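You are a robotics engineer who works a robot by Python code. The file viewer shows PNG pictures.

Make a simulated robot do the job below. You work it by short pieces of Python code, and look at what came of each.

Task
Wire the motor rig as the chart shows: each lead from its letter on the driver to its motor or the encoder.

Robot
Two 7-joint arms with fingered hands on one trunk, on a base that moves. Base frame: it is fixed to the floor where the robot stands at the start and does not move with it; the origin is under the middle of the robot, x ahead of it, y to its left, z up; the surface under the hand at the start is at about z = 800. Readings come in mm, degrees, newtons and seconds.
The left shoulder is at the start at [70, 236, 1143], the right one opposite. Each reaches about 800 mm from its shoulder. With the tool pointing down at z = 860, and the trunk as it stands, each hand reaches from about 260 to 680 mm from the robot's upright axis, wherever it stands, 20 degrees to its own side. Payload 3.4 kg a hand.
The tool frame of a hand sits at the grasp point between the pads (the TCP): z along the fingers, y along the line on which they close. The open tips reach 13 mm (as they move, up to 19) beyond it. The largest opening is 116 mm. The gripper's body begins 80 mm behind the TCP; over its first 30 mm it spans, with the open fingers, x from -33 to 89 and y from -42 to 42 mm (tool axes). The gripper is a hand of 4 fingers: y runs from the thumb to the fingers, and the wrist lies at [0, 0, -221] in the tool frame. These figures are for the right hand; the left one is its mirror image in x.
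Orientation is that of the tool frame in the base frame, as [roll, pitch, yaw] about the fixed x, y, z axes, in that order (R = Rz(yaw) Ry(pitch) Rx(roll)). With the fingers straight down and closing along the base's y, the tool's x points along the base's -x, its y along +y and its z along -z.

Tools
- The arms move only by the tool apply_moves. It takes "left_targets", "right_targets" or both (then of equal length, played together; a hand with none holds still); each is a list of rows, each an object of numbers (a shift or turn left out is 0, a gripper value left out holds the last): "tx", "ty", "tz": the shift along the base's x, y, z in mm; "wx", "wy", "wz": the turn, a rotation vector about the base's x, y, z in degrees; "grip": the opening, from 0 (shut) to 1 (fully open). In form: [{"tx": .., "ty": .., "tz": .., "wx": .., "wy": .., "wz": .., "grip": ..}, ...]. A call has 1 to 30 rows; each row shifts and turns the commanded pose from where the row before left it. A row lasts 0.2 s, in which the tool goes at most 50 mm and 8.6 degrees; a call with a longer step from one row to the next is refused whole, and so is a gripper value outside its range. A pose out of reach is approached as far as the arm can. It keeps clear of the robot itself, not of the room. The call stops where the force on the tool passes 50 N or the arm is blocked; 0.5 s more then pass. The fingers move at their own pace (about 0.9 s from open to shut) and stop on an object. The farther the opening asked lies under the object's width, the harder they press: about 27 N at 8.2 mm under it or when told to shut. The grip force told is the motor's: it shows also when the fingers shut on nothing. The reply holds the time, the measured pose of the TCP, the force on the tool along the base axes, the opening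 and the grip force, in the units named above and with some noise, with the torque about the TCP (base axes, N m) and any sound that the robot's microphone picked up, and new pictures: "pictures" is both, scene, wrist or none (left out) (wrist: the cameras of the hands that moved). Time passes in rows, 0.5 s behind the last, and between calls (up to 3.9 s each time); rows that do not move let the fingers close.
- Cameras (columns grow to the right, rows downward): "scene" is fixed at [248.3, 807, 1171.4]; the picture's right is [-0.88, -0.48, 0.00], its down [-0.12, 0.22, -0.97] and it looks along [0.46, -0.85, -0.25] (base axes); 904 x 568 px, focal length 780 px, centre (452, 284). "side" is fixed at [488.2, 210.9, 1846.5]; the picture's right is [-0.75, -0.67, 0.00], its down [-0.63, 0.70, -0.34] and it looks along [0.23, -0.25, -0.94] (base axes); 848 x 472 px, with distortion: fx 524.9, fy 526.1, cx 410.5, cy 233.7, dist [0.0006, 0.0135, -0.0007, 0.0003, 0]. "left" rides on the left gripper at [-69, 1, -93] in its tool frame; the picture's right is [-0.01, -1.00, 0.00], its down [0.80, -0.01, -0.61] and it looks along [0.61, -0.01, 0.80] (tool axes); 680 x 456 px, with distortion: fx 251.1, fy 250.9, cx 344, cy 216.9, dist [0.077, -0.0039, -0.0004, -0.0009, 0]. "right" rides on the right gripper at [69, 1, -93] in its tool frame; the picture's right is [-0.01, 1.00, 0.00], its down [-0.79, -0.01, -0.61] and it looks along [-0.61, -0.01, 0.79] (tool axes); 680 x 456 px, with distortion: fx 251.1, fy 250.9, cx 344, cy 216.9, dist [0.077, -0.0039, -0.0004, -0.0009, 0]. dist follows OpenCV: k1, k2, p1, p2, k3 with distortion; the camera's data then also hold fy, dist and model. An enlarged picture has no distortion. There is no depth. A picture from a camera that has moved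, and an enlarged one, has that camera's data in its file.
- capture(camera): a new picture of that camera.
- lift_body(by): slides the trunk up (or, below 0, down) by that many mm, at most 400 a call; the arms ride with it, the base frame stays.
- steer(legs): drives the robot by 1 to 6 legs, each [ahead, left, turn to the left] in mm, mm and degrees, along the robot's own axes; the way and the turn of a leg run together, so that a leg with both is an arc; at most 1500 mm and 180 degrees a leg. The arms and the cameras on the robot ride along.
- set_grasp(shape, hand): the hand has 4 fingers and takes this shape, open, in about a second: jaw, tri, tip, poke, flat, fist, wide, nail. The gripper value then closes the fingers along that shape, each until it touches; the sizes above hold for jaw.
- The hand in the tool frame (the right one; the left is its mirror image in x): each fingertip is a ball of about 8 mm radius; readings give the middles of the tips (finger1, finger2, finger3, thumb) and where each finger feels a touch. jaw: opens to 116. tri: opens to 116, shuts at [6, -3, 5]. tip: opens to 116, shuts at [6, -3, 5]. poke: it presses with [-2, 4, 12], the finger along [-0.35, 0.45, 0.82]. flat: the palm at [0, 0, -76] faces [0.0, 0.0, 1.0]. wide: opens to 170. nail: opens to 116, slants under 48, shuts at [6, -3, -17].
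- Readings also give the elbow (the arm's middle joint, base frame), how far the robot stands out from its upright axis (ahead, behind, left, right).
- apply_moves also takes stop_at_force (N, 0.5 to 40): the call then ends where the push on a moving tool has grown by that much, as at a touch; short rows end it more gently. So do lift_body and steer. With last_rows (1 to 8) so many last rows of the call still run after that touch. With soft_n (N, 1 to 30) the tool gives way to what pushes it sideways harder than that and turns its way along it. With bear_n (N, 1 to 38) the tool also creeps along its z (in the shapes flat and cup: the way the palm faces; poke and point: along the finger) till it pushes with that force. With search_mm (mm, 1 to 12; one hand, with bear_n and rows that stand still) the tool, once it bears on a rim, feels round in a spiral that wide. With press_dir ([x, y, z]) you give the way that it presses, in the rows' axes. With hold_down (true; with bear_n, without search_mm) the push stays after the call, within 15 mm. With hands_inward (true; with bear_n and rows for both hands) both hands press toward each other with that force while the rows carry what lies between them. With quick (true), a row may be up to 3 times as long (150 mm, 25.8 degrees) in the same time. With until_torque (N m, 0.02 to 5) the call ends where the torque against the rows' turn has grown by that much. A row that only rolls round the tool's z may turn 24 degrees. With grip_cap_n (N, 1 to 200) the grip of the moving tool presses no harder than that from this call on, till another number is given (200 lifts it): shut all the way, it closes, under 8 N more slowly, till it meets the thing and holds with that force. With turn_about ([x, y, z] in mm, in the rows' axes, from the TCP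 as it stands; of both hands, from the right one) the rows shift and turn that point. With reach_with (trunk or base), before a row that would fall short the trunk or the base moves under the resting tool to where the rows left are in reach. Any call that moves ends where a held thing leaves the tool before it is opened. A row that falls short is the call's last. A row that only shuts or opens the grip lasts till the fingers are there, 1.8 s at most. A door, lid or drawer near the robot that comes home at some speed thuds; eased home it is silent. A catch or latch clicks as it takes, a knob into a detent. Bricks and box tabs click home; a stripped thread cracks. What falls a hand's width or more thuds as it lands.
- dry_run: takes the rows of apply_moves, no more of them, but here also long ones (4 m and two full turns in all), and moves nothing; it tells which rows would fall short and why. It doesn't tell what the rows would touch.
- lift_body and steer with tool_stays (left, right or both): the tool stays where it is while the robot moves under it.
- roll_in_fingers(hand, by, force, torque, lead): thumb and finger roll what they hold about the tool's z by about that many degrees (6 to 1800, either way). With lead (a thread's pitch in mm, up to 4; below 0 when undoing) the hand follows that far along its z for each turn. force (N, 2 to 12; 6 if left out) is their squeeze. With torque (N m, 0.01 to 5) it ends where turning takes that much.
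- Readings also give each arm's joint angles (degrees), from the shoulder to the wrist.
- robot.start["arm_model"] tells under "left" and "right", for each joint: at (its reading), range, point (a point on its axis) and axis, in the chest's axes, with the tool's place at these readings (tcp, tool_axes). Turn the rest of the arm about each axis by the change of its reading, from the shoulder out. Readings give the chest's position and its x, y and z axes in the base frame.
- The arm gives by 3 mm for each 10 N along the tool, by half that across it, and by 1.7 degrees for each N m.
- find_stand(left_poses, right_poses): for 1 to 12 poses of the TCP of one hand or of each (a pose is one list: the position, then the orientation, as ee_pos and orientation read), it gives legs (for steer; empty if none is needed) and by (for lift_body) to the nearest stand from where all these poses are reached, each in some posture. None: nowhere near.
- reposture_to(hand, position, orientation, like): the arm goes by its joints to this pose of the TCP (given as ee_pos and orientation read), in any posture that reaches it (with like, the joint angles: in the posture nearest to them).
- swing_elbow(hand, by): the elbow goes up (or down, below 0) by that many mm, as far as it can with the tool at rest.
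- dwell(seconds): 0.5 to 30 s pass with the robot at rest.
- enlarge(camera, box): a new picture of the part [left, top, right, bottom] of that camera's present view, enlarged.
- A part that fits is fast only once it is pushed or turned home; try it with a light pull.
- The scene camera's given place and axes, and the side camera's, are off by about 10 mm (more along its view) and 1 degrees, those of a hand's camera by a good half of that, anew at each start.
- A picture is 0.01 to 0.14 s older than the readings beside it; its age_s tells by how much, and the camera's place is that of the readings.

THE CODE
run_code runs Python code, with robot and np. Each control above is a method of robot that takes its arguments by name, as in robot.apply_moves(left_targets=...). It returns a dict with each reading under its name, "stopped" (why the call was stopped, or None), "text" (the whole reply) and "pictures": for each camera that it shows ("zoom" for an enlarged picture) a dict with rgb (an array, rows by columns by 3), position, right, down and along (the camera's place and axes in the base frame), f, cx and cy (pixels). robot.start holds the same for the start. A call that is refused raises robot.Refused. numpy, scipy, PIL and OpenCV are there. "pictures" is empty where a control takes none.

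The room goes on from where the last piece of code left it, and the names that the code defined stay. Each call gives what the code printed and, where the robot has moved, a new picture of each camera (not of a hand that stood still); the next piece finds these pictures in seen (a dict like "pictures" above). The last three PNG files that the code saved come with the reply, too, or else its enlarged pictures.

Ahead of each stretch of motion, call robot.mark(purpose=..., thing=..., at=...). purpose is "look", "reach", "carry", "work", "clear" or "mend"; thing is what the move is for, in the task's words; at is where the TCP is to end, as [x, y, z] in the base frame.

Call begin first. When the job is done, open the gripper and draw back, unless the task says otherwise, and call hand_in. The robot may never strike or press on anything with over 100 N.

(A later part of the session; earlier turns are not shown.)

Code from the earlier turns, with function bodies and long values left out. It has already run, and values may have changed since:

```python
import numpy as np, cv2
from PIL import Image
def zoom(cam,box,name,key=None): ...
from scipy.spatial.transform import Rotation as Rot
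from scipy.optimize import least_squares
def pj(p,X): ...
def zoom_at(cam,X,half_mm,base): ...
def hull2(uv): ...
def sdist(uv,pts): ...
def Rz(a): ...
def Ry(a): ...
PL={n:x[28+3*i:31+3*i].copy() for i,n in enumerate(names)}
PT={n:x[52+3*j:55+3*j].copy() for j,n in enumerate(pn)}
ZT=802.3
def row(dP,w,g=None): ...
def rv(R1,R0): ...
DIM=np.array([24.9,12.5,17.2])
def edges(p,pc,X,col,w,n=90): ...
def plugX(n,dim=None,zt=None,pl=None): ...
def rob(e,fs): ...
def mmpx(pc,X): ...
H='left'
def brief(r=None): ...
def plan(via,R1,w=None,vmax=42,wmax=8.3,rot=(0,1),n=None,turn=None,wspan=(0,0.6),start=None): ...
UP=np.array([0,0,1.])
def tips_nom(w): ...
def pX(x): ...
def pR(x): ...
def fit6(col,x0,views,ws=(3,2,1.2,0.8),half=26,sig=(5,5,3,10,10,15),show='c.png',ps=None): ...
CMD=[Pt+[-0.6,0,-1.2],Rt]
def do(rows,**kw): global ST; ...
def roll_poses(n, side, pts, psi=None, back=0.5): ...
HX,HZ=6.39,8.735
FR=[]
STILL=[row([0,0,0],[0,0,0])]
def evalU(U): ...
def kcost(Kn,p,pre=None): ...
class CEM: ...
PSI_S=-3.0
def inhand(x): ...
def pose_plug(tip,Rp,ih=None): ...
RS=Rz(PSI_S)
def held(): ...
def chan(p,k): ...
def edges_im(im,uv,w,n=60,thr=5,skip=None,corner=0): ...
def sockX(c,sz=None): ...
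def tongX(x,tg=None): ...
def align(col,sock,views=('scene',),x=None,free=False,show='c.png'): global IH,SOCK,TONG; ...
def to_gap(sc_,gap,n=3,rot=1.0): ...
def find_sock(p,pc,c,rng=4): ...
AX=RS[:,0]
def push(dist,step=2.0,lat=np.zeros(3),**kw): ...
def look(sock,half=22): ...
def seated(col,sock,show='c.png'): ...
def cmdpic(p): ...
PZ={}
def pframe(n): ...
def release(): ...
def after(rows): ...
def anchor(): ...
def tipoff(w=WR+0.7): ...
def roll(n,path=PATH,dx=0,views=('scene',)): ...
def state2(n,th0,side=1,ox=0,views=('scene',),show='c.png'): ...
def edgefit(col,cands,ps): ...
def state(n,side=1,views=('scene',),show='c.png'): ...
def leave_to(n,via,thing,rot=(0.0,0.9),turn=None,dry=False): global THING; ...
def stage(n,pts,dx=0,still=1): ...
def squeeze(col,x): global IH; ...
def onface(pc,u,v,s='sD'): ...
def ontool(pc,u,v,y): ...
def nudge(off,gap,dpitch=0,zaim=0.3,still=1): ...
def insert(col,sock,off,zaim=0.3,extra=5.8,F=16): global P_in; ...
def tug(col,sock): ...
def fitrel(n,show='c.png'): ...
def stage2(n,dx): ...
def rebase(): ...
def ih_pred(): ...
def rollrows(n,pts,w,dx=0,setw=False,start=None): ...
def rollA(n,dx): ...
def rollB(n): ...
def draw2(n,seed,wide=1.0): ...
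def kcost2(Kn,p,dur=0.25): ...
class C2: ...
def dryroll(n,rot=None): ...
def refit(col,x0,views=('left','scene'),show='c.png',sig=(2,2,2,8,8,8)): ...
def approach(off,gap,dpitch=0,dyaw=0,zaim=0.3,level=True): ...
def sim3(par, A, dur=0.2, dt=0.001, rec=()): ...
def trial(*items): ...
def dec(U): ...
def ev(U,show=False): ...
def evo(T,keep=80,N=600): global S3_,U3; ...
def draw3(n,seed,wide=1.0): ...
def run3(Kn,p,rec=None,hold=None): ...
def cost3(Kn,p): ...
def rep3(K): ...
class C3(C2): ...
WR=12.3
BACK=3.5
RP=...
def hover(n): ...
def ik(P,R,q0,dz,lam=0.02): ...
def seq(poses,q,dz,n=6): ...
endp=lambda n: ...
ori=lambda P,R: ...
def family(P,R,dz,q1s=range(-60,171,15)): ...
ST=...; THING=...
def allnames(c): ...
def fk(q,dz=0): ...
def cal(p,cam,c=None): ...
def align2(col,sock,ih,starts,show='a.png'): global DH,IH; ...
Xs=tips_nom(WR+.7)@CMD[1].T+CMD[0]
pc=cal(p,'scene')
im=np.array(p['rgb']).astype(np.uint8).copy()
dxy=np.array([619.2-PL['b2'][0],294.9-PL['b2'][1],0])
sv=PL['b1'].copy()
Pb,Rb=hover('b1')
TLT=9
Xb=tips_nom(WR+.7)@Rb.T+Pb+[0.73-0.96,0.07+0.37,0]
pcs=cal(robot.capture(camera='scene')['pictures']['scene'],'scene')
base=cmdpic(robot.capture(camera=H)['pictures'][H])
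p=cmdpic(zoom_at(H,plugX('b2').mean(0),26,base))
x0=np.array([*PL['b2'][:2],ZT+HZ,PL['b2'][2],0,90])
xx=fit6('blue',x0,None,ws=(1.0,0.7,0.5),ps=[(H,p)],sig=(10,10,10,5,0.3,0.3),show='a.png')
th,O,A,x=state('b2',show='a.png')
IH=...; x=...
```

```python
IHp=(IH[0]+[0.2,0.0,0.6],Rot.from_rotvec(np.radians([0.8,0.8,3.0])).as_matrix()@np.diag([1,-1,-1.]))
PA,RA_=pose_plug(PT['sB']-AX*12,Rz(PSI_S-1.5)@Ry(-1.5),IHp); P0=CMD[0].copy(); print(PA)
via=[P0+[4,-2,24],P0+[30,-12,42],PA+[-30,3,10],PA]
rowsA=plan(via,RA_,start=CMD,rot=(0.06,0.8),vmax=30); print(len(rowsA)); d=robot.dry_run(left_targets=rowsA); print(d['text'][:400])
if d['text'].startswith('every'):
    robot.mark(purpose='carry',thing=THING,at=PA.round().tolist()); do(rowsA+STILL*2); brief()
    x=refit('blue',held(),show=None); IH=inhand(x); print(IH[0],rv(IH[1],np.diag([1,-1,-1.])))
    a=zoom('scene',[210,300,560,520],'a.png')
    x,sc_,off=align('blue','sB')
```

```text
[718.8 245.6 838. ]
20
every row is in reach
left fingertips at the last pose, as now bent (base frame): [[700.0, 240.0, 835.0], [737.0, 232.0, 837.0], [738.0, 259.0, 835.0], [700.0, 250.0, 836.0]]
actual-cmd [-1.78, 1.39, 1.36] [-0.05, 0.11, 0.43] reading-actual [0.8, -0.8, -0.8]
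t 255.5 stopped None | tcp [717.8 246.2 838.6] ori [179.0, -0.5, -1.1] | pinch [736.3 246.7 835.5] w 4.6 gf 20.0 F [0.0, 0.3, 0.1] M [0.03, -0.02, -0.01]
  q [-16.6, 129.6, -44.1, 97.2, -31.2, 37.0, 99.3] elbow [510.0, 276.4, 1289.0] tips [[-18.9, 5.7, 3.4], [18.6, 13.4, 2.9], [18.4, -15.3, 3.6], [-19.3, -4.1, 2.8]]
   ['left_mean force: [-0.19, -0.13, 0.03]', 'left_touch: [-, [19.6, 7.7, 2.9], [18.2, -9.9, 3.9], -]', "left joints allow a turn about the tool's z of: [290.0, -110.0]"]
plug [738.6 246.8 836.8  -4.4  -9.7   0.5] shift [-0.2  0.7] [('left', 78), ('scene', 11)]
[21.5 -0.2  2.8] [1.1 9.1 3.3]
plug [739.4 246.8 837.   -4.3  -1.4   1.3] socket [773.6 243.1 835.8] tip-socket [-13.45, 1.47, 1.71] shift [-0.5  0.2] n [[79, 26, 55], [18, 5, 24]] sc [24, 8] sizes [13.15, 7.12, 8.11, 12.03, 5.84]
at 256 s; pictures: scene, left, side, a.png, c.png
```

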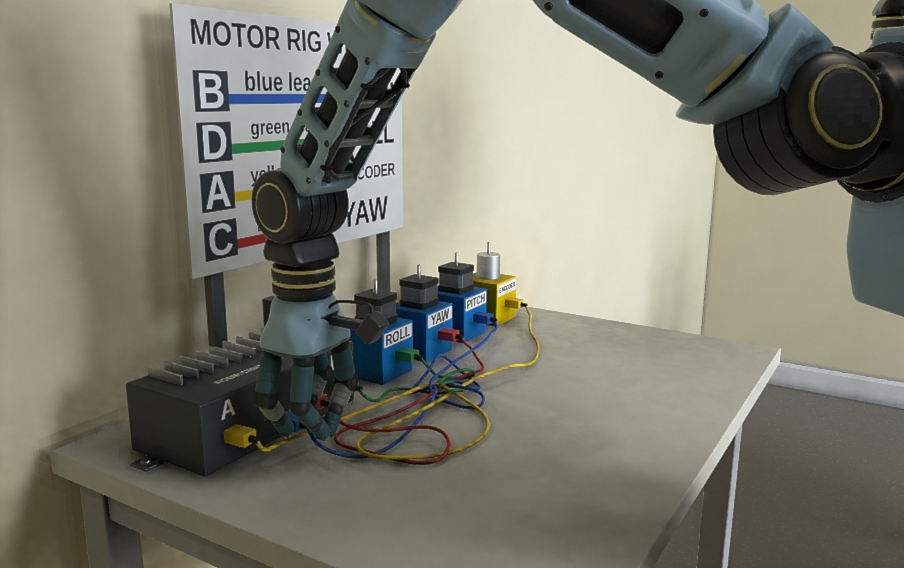

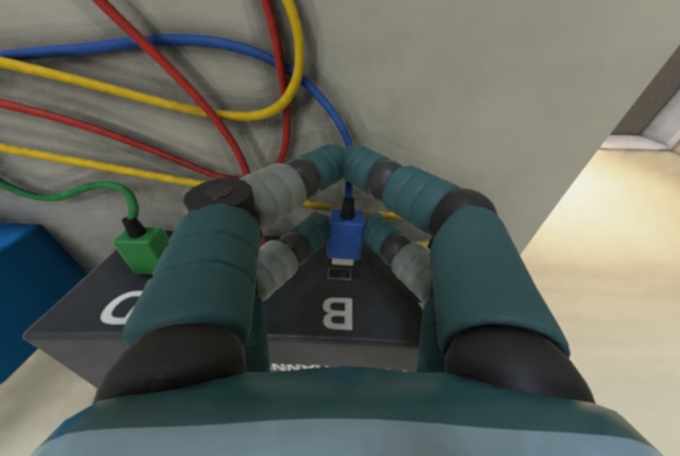

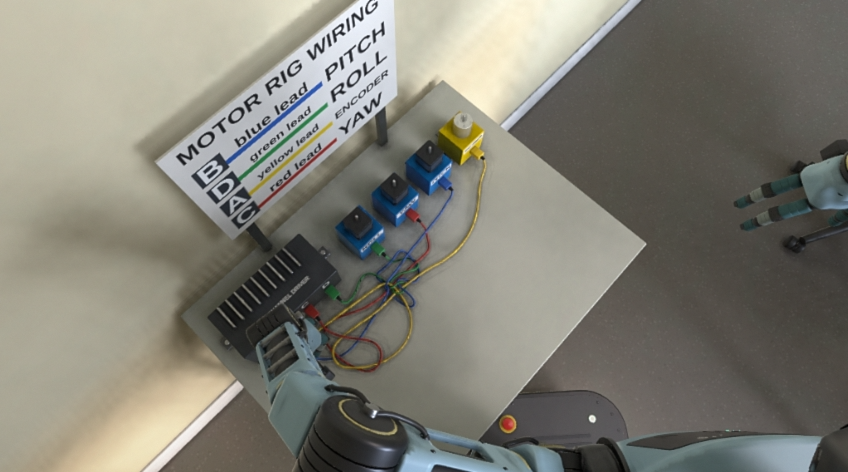

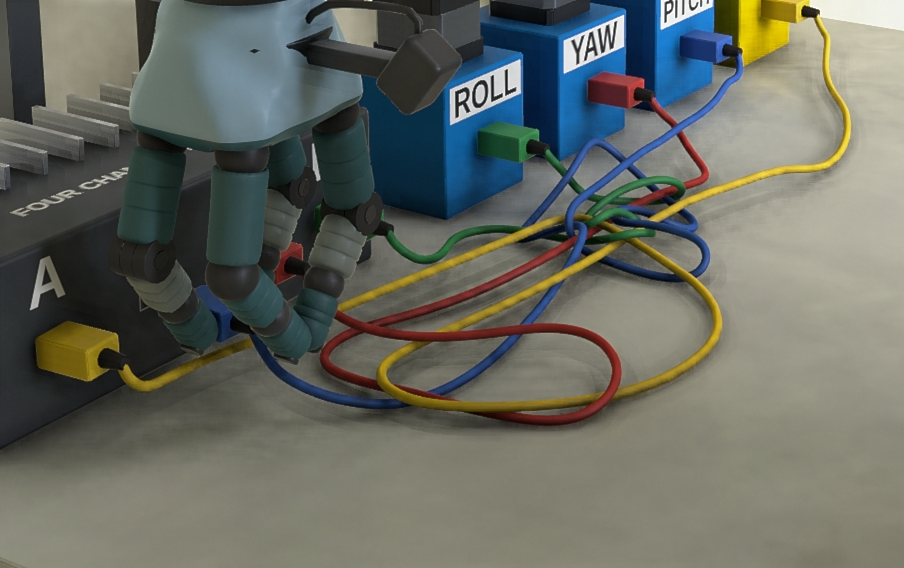

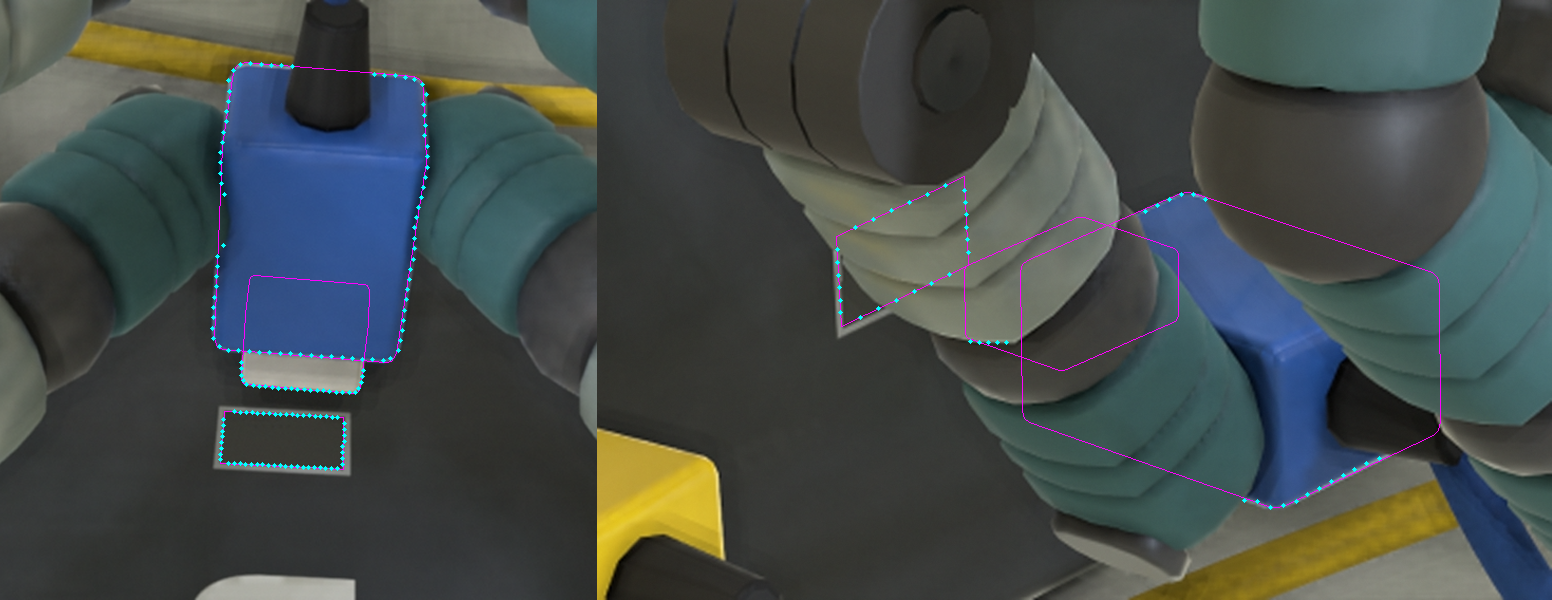

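```python
IH_good=(IH[0].copy(),IH[1].copy()); print(IH[0],rv(IH[1],np.diag([1,-1,-1.])))
approach(off,3.6,dpitch=-1.5,dyaw=-1.4,zaim=0.2)
x,sc_,off=align('blue','sB',show='c.png')
d0=PT['sB']+[0,0,0.4]-sc_; print(d0)
res=align2('blue','sB',IH_good,[d0*0.5,d0])
```

```text
[22.4 -0.2  2.6] [2.1 0.8 3.2]
actual-cmd [-0.32, -0.31, 1.31] [-0.13, 0.24, 0.04] reading-actual [-0.6, -0.9, 0.1]
t 256.6 stopped None | tcp [727.7 242.6 837.8] ori [177.8, -0.6, -1.7] | pinch [746.2 242.9 834.7] w 4.6 gf 19.7 F [0.1, -0.7, 0.5] M [0.05, 0.0, -0.02]
  q [-16.7, 127.4, -42.9, 94.2, -31.0, 38.8, 97.7] elbow [513.3, 283.1, 1279.7] tips [[-18.9, 5.7, 3.4], [18.6, 13.4, 2.9], [18.4, -15.3, 3.6], [-19.3, -4.1, 2.8]]
   ['left_mean force: [-0.72, -0.36, -0.07]', 'left_touch: [-, [18.9, 8.3, 3.3], [18.6, -9.6, 3.2], -]', "left joints allow a turn about the tool's z of: [290.0, -110.0]"]
plug [750.9 243.  835.2  -4.8  -0.9  -0.7] socket [774.9 241.5 835.3] tip-socket [-3.17, -0.46, 0.22] shift [-0.6  0.6] n [[80, 26, 29], [15, 5, 24]] sc [15, 5] sizes [13.15, 7.12, 8.11, 12.03, 5.84]
[-0.4  1.4  0.4]
plug [750.5 243.7 835.5  -4.3   0.2  -1.1] shift [-0.   0.5] [('left', 80), ('scene', 16)]
plug [750.6 243.6 835.4  -4.7  -0.9  -0.5] socket [774.6 242.2 835.6] tip-socket [-3.16, -0.45, 0.21] shift [-0.4  0.5] n [[79, 26, 29], [15, 5, 24]] sc [15, 5] sizes [13.15, 7.12, 8.11, 12.03, 5.84]
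plug [750.3 244.4 835.7  -4.2   0.4  -1. ] shift [0.1 0.5] [('left', 80), ('scene', 15)]
plug [750.5 244.3 835.6  -4.7  -0.9  -0.4] socket [774.2 242.9 835.9] tip-socket [-2.86, -0.44, -0.04] shift [-0.2  0.6] n [[79, 26, 29], [15, 5, 24]] sc [15, 5] sizes [13.15, 7.12, 8.11, 12.03, 5.84]
at 257 s; pictures: scene, left, side, c.png, a.png
```

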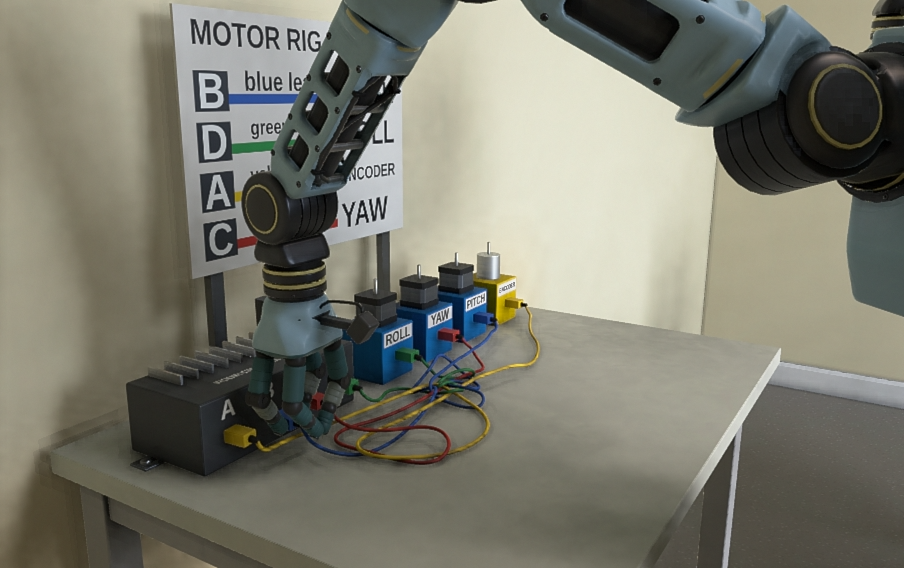

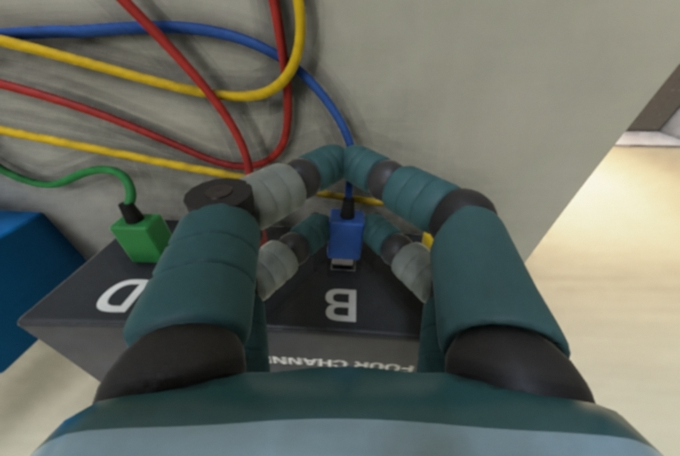

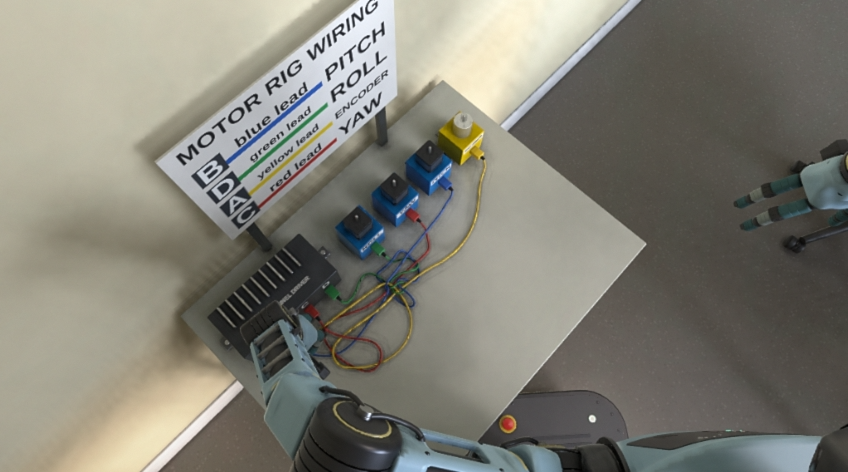

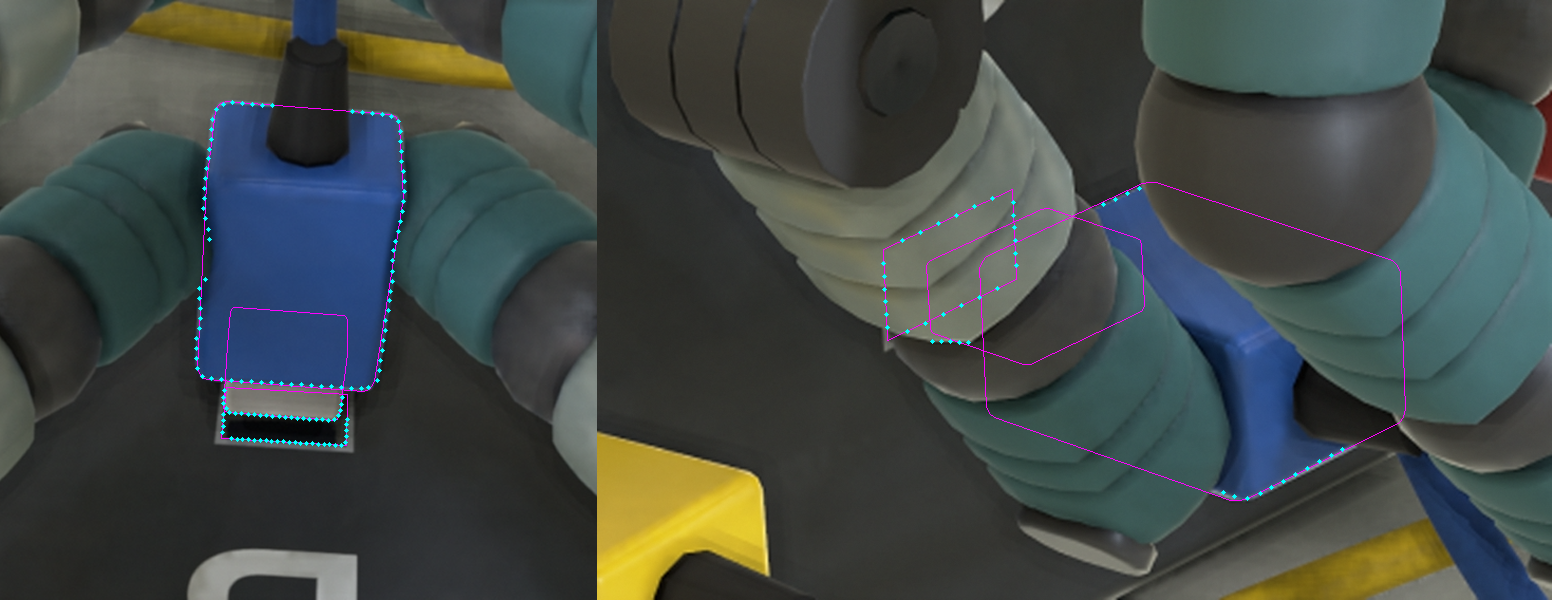

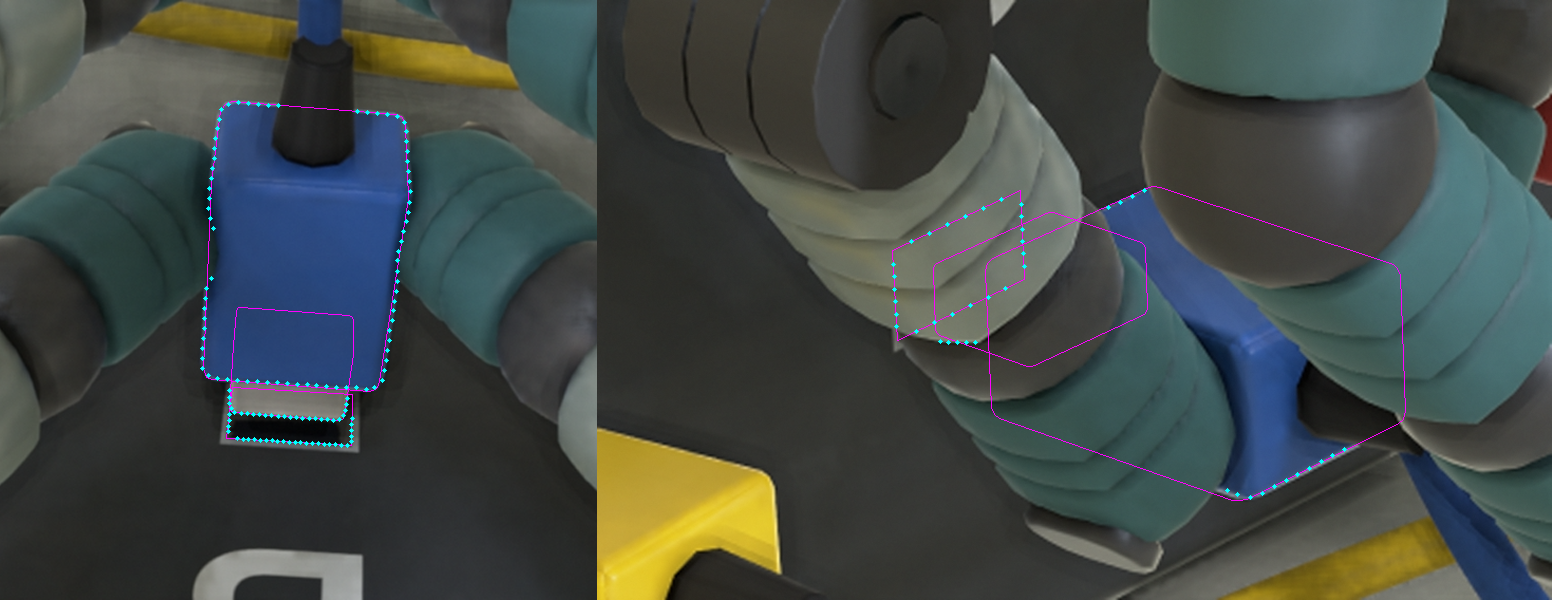

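```python
off=np.mean([off]+res,0); d=insert('blue','sB',off,zaim=0.2)
if 'snap' in ST['text']: d=tug('blue','sB')
```

```text
actual-cmd [-5.86, 0.71, 1.88] [0.02, 0.53, 0.07] reading-actual [1.2, -0.7, -0.7]
t 258.8 stopped None | tcp [740.9 243.4 837.7] ori [177.8, -0.2, -1.6] | pinch [759.4 243.7 834.5] w 4.6 gf 19.9 F [-12.3, 1.6, -0.4] M [0.02, 0.06, 0.05]
  q [-19.6, 125.4, -39.4, 89.4, -31.2, 41.7, 97.6] elbow [520.3, 282.2, 1268.9] tips [[-18.9, 5.7, 3.4], [18.6, 13.4, 2.9], [18.4, -15.3, 3.6], [-19.3, -4.1, 2.8]]
   ['left_mean force: [-11.6, 1.2, -0.2]', 'left_touch: [-, [18.9, 7.8, 2.4], [18.6, -9.5, 3.0], -]', "left joints allow a turn about the tool's z of: [290.0, -110.0]", 'heard: snap']
short by [-0.2 -1.2 -0.6]
plug [761.1 243.9 835.8  -3.3   1.   -0.9] shift [-0.2  0.3] [('left', 82), ('scene', 17)]
front face - socket [-0.7  0.2  0.4]
actual-cmd [1.44, 0.36, 1.76] [-0.08, 0.05, -0.13] reading-actual [1.1, -0.6, -1.0]
t 260.0 stopped None | tcp [739.7 243.6 837.3] ori [177.7, -0.8, -1.8] | pinch [758.4 243.2 834.2] w 4.4 gf 20.2 F [3.1, -1.9, -0.1] M [0.0, 0.0, -0.02]
  q [-18.0, 126.2, -41.2, 91.2, -31.1, 40.2, 97.3] elbow [518.1, 283.7, 1274.8] tips [[-18.9, 5.7, 3.4], [18.6, 13.4, 2.9], [18.7, -14.0, 3.8], [-19.3, -4.1, 2.8]]
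   ['left_mean force: [2.2, -1.87, 0.62]', 'left_touch: [-, [18.8, 9.7, 2.8], [17.8, -9.0, 3.1], -]', "left joints allow a turn about the tool's z of: [290.0, -110.0]"]
plug [761.3 243.5 835.8  -3.8   0.5  -0.7] shift [-0.4  0.6] [('left', 82), ('scene', 14)]
front face - socket [-0.4 -0.3  0.4]
at 260 s; pictures: scene, left, side, c.png, b.png
```

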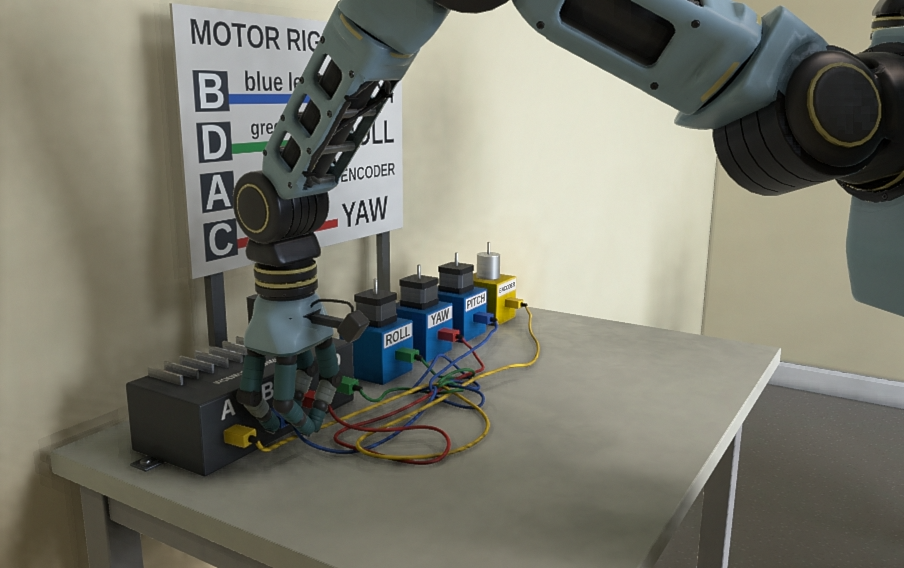

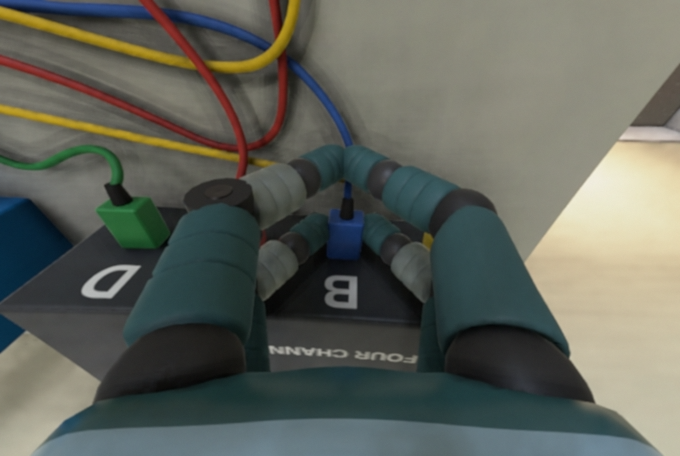

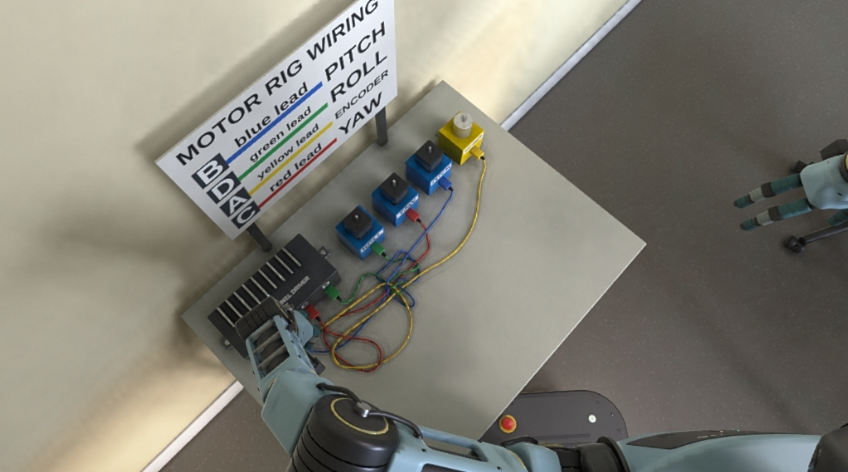

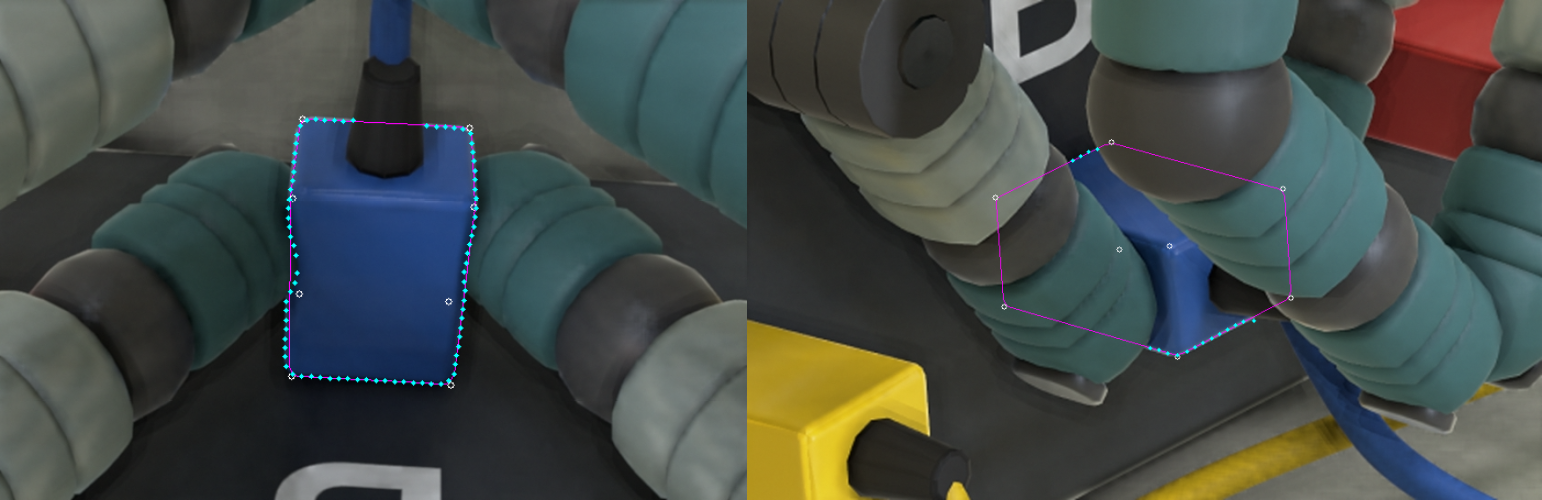

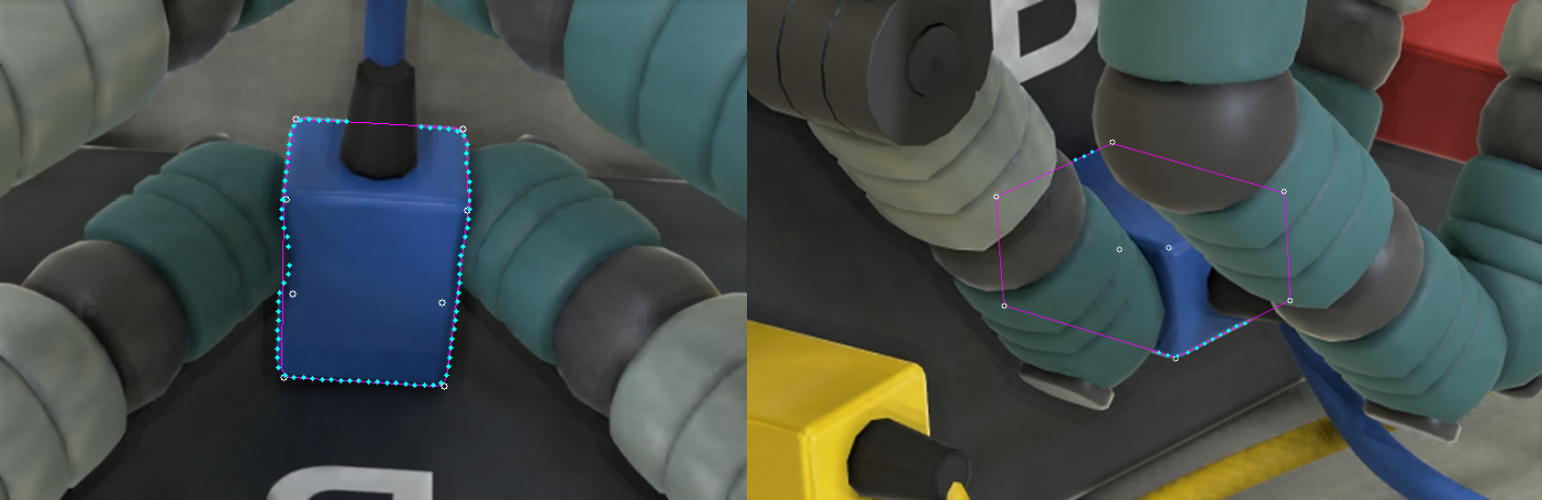

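```python
r0=[row(AX*2.5,[0,0,0],28/116),row(UP*5,[0,0,0],28/116),row(UP*14-AX*2,[0,0,0],28/116),row(UP*22-AX*9,[0,0,0],28/116),
    row(np.array([-20,4,28.]),[0,0,0],50/116),row(np.array([-27,8,30.]),[0,0,0],80/116),row(np.array([-28,10,26.]),[0,0,0],1.0),row(np.array([-20,8,17.]),[0,0,0],1.0),row(np.array([-9,4,7.]),[0,0,0],1.0)]
d=robot.dry_run(left_targets=r0); print(d['text'][:300])
if d['text'].startswith('every'):
    robot.mark(purpose='clear',thing=THING,at=after(r0)[0].round().tolist()); do(r0,grip_cap_n=200); brief()
    zoom('scene',[200,350,400,476],'a.png'); zoom('scene',[340,260,550,392],'b.png'); zoom('scene',[160,0,560,280],'c.png')
```

```text
every row is in reach
left fingertips at the last pose, as now bent (base frame): [[605.0, 273.0, 983.0], [643.0, 265.0, 984.0], [644.0, 292.0, 982.0], [606.0, 283.0, 983.0]]
actual-cmd [-0.15, 0.04, 1.22] [-0.08, 0.17, 0.05] reading-actual [0.7, 0.4, -0.6]
t 262.4 stopped None | tcp [625.2 278.7 986.1] ori [177.8, -0.7, -1.7] | pinch [644.5 277.8 981.4] w 115.5 gf 0.2 F [0.0, 0.0, 0.9] M [0.02, 0.01, 0.0]
  q [34.4, 146.9, -61.2, 118.8, -50.4, 62.4, 108.0] elbow [352.0, 365.2, 1326.0] tips [[-19.0, 65.7, 4.7], [19.5, 65.5, 3.9], [19.0, -65.2, 6.0], [-19.3, -65.5, 5.1]]
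   ["left joints allow a turn about the tool's z of: [290.0, -60.0]"]
at 262 s; pictures: scene, left, side, a.png, b.png, c.png
```

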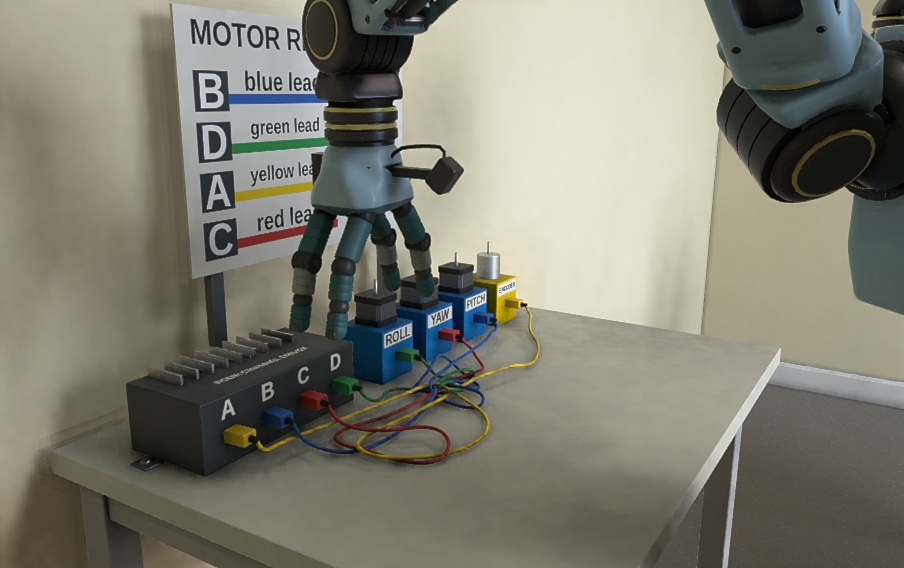

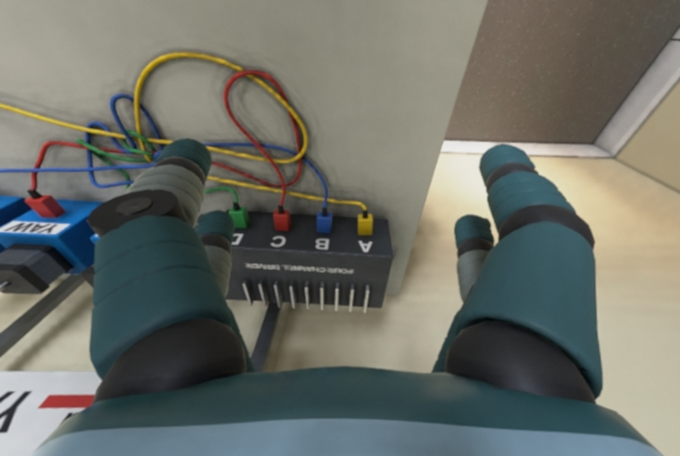

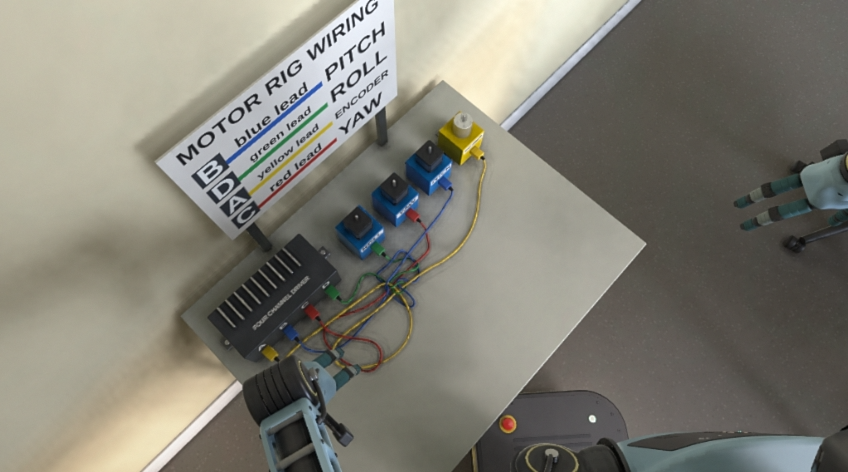

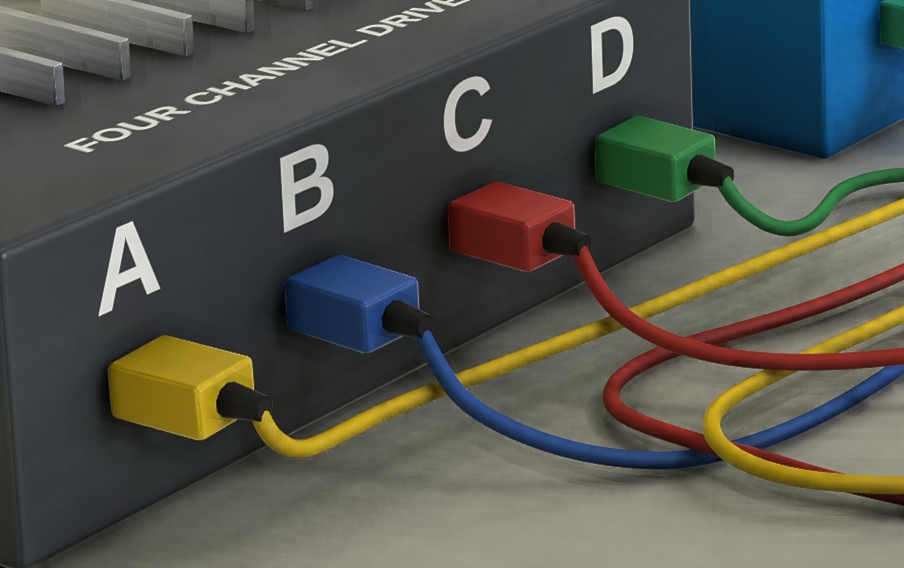

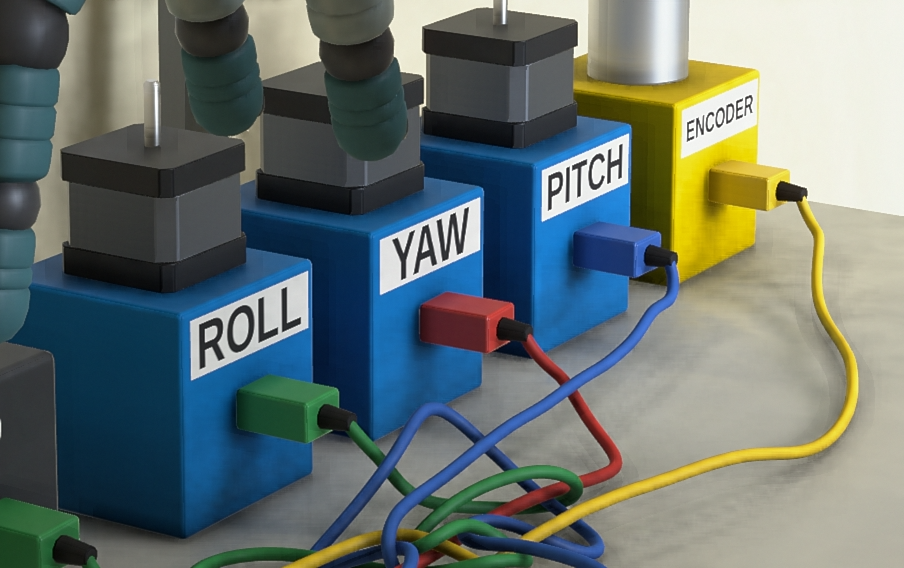

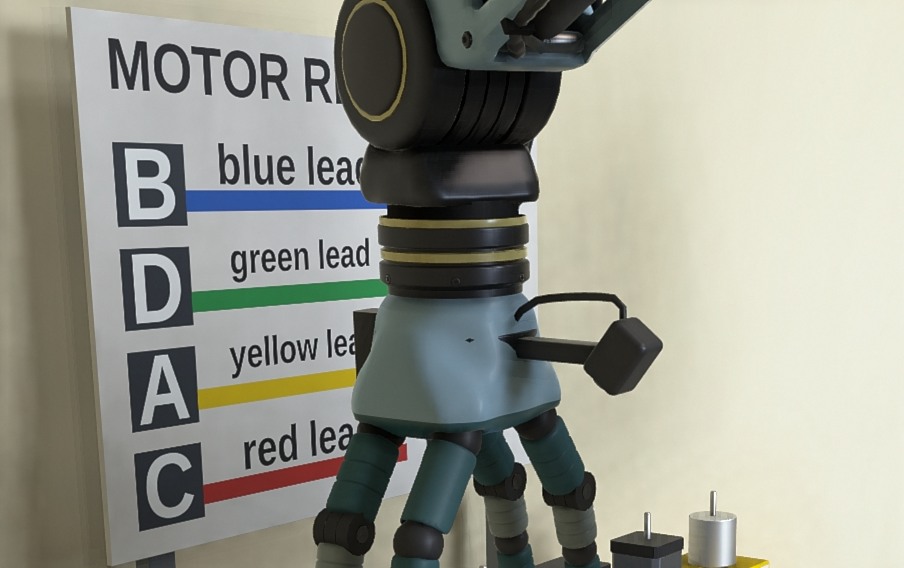

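```python
tiles=[]
for cm in ('scene','side'):
    base=robot.capture(camera=cm)['pictures'][cm]
    for s,col in (('sA','yellow'),('sB','blue'),('sC','red'),('sD','green'),('sROLL','green'),('sYAW','red'),('sPITCH','blue'),('sENC','yellow')):
        x0=np.r_[PT[s]-AX*(DIM[0]/2+0.5),PSI_S,0,0]; p=zoom_at(cm,x0[:3],20,base); pc=cal(p,cm)
        im=np.array(p['rgb']).astype(np.uint8).copy(); cv2.polylines(im,[hull2(pj(pc,pX(x0)))[0].round().astype(np.int32)],True,(255,0,255),1)
        im=cv2.resize(im,(400,250),interpolation=cv2.INTER_AREA); cv2.putText(im,s[1:],(6,22),0,0.7,(255,255,255),2); tiles.append(im)
Image.fromarray(np.vstack([np.hstack(tiles[i:i+4]) for i in range(0,16,4)])).save('a.png')
```

```text
at 262 s; pictures: a.png
```

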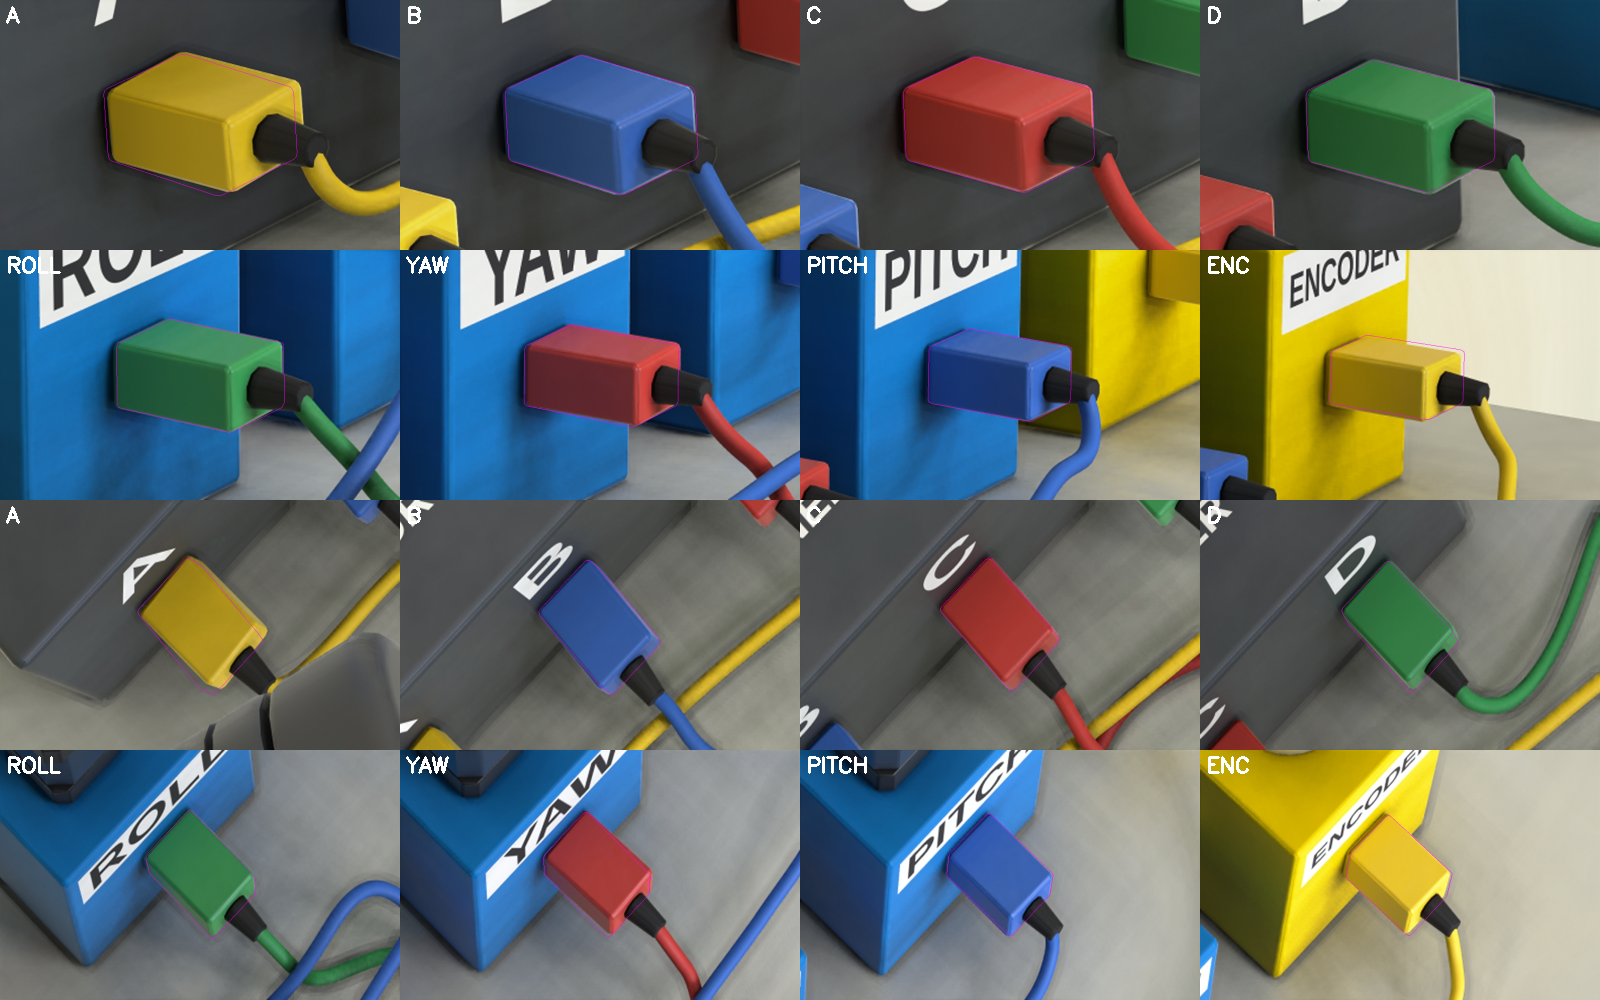

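```python
for s,col in (('sA','yellow'),('sB','blue'),('sC','red'),('sD','green')):
    x0=np.r_[PT[s]-AX*(DIM[0]/2+0.5),PSI_S,0,0]
    ps=[(c,zoom_at(c,x0[:3],24,robot.capture(camera=c)['pictures'][c])) for c in ('scene','side')]; x=x0.copy()
    for w in (2,1.2,0.8):
        ob=[(edges(p,cal(p,c),pX(x),col,w*mmpx(cal(p,c),x[:3])),mmpx(cal(p,c),x[:3]),cal(p,c)) for c,p in ps]
        x=least_squares(lambda y:np.concatenate([rob(sdist(pj(pc,pX(y)),E)/r,w/6) for E,r,pc in ob if len(E)]+[(y-x0)*0.05]),x).x
    print(s,'front face - socket',(RS.T@(x[:3]+pR(x)[:,0]*DIM[0]/2-PT[s])).round(2).tolist(),'angles',x[3:])
zoom('left',[265,180,395,267],'a.png')
```

```text
sA front face - socket [-0.53, -0.4, -0.07] angles [ 1.2  0.1 -3.4]
sB front face - socket [-0.39, 0.1, 0.09] angles [-4.3  0.4  0.3]
sC front face - socket [-0.27, -0.21, 0.04] angles [-3.1  0.2  1. ]
sD front face - socket [-0.06, -0.42, -0.14] angles [-1.7 -1.1 -1.5]
at 262 s; pictures: a.png
```

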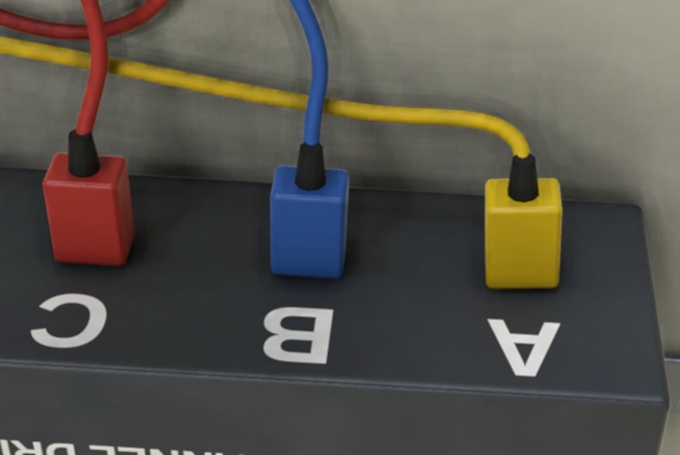

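Request:
hand_in()

```text
Handed in.
```

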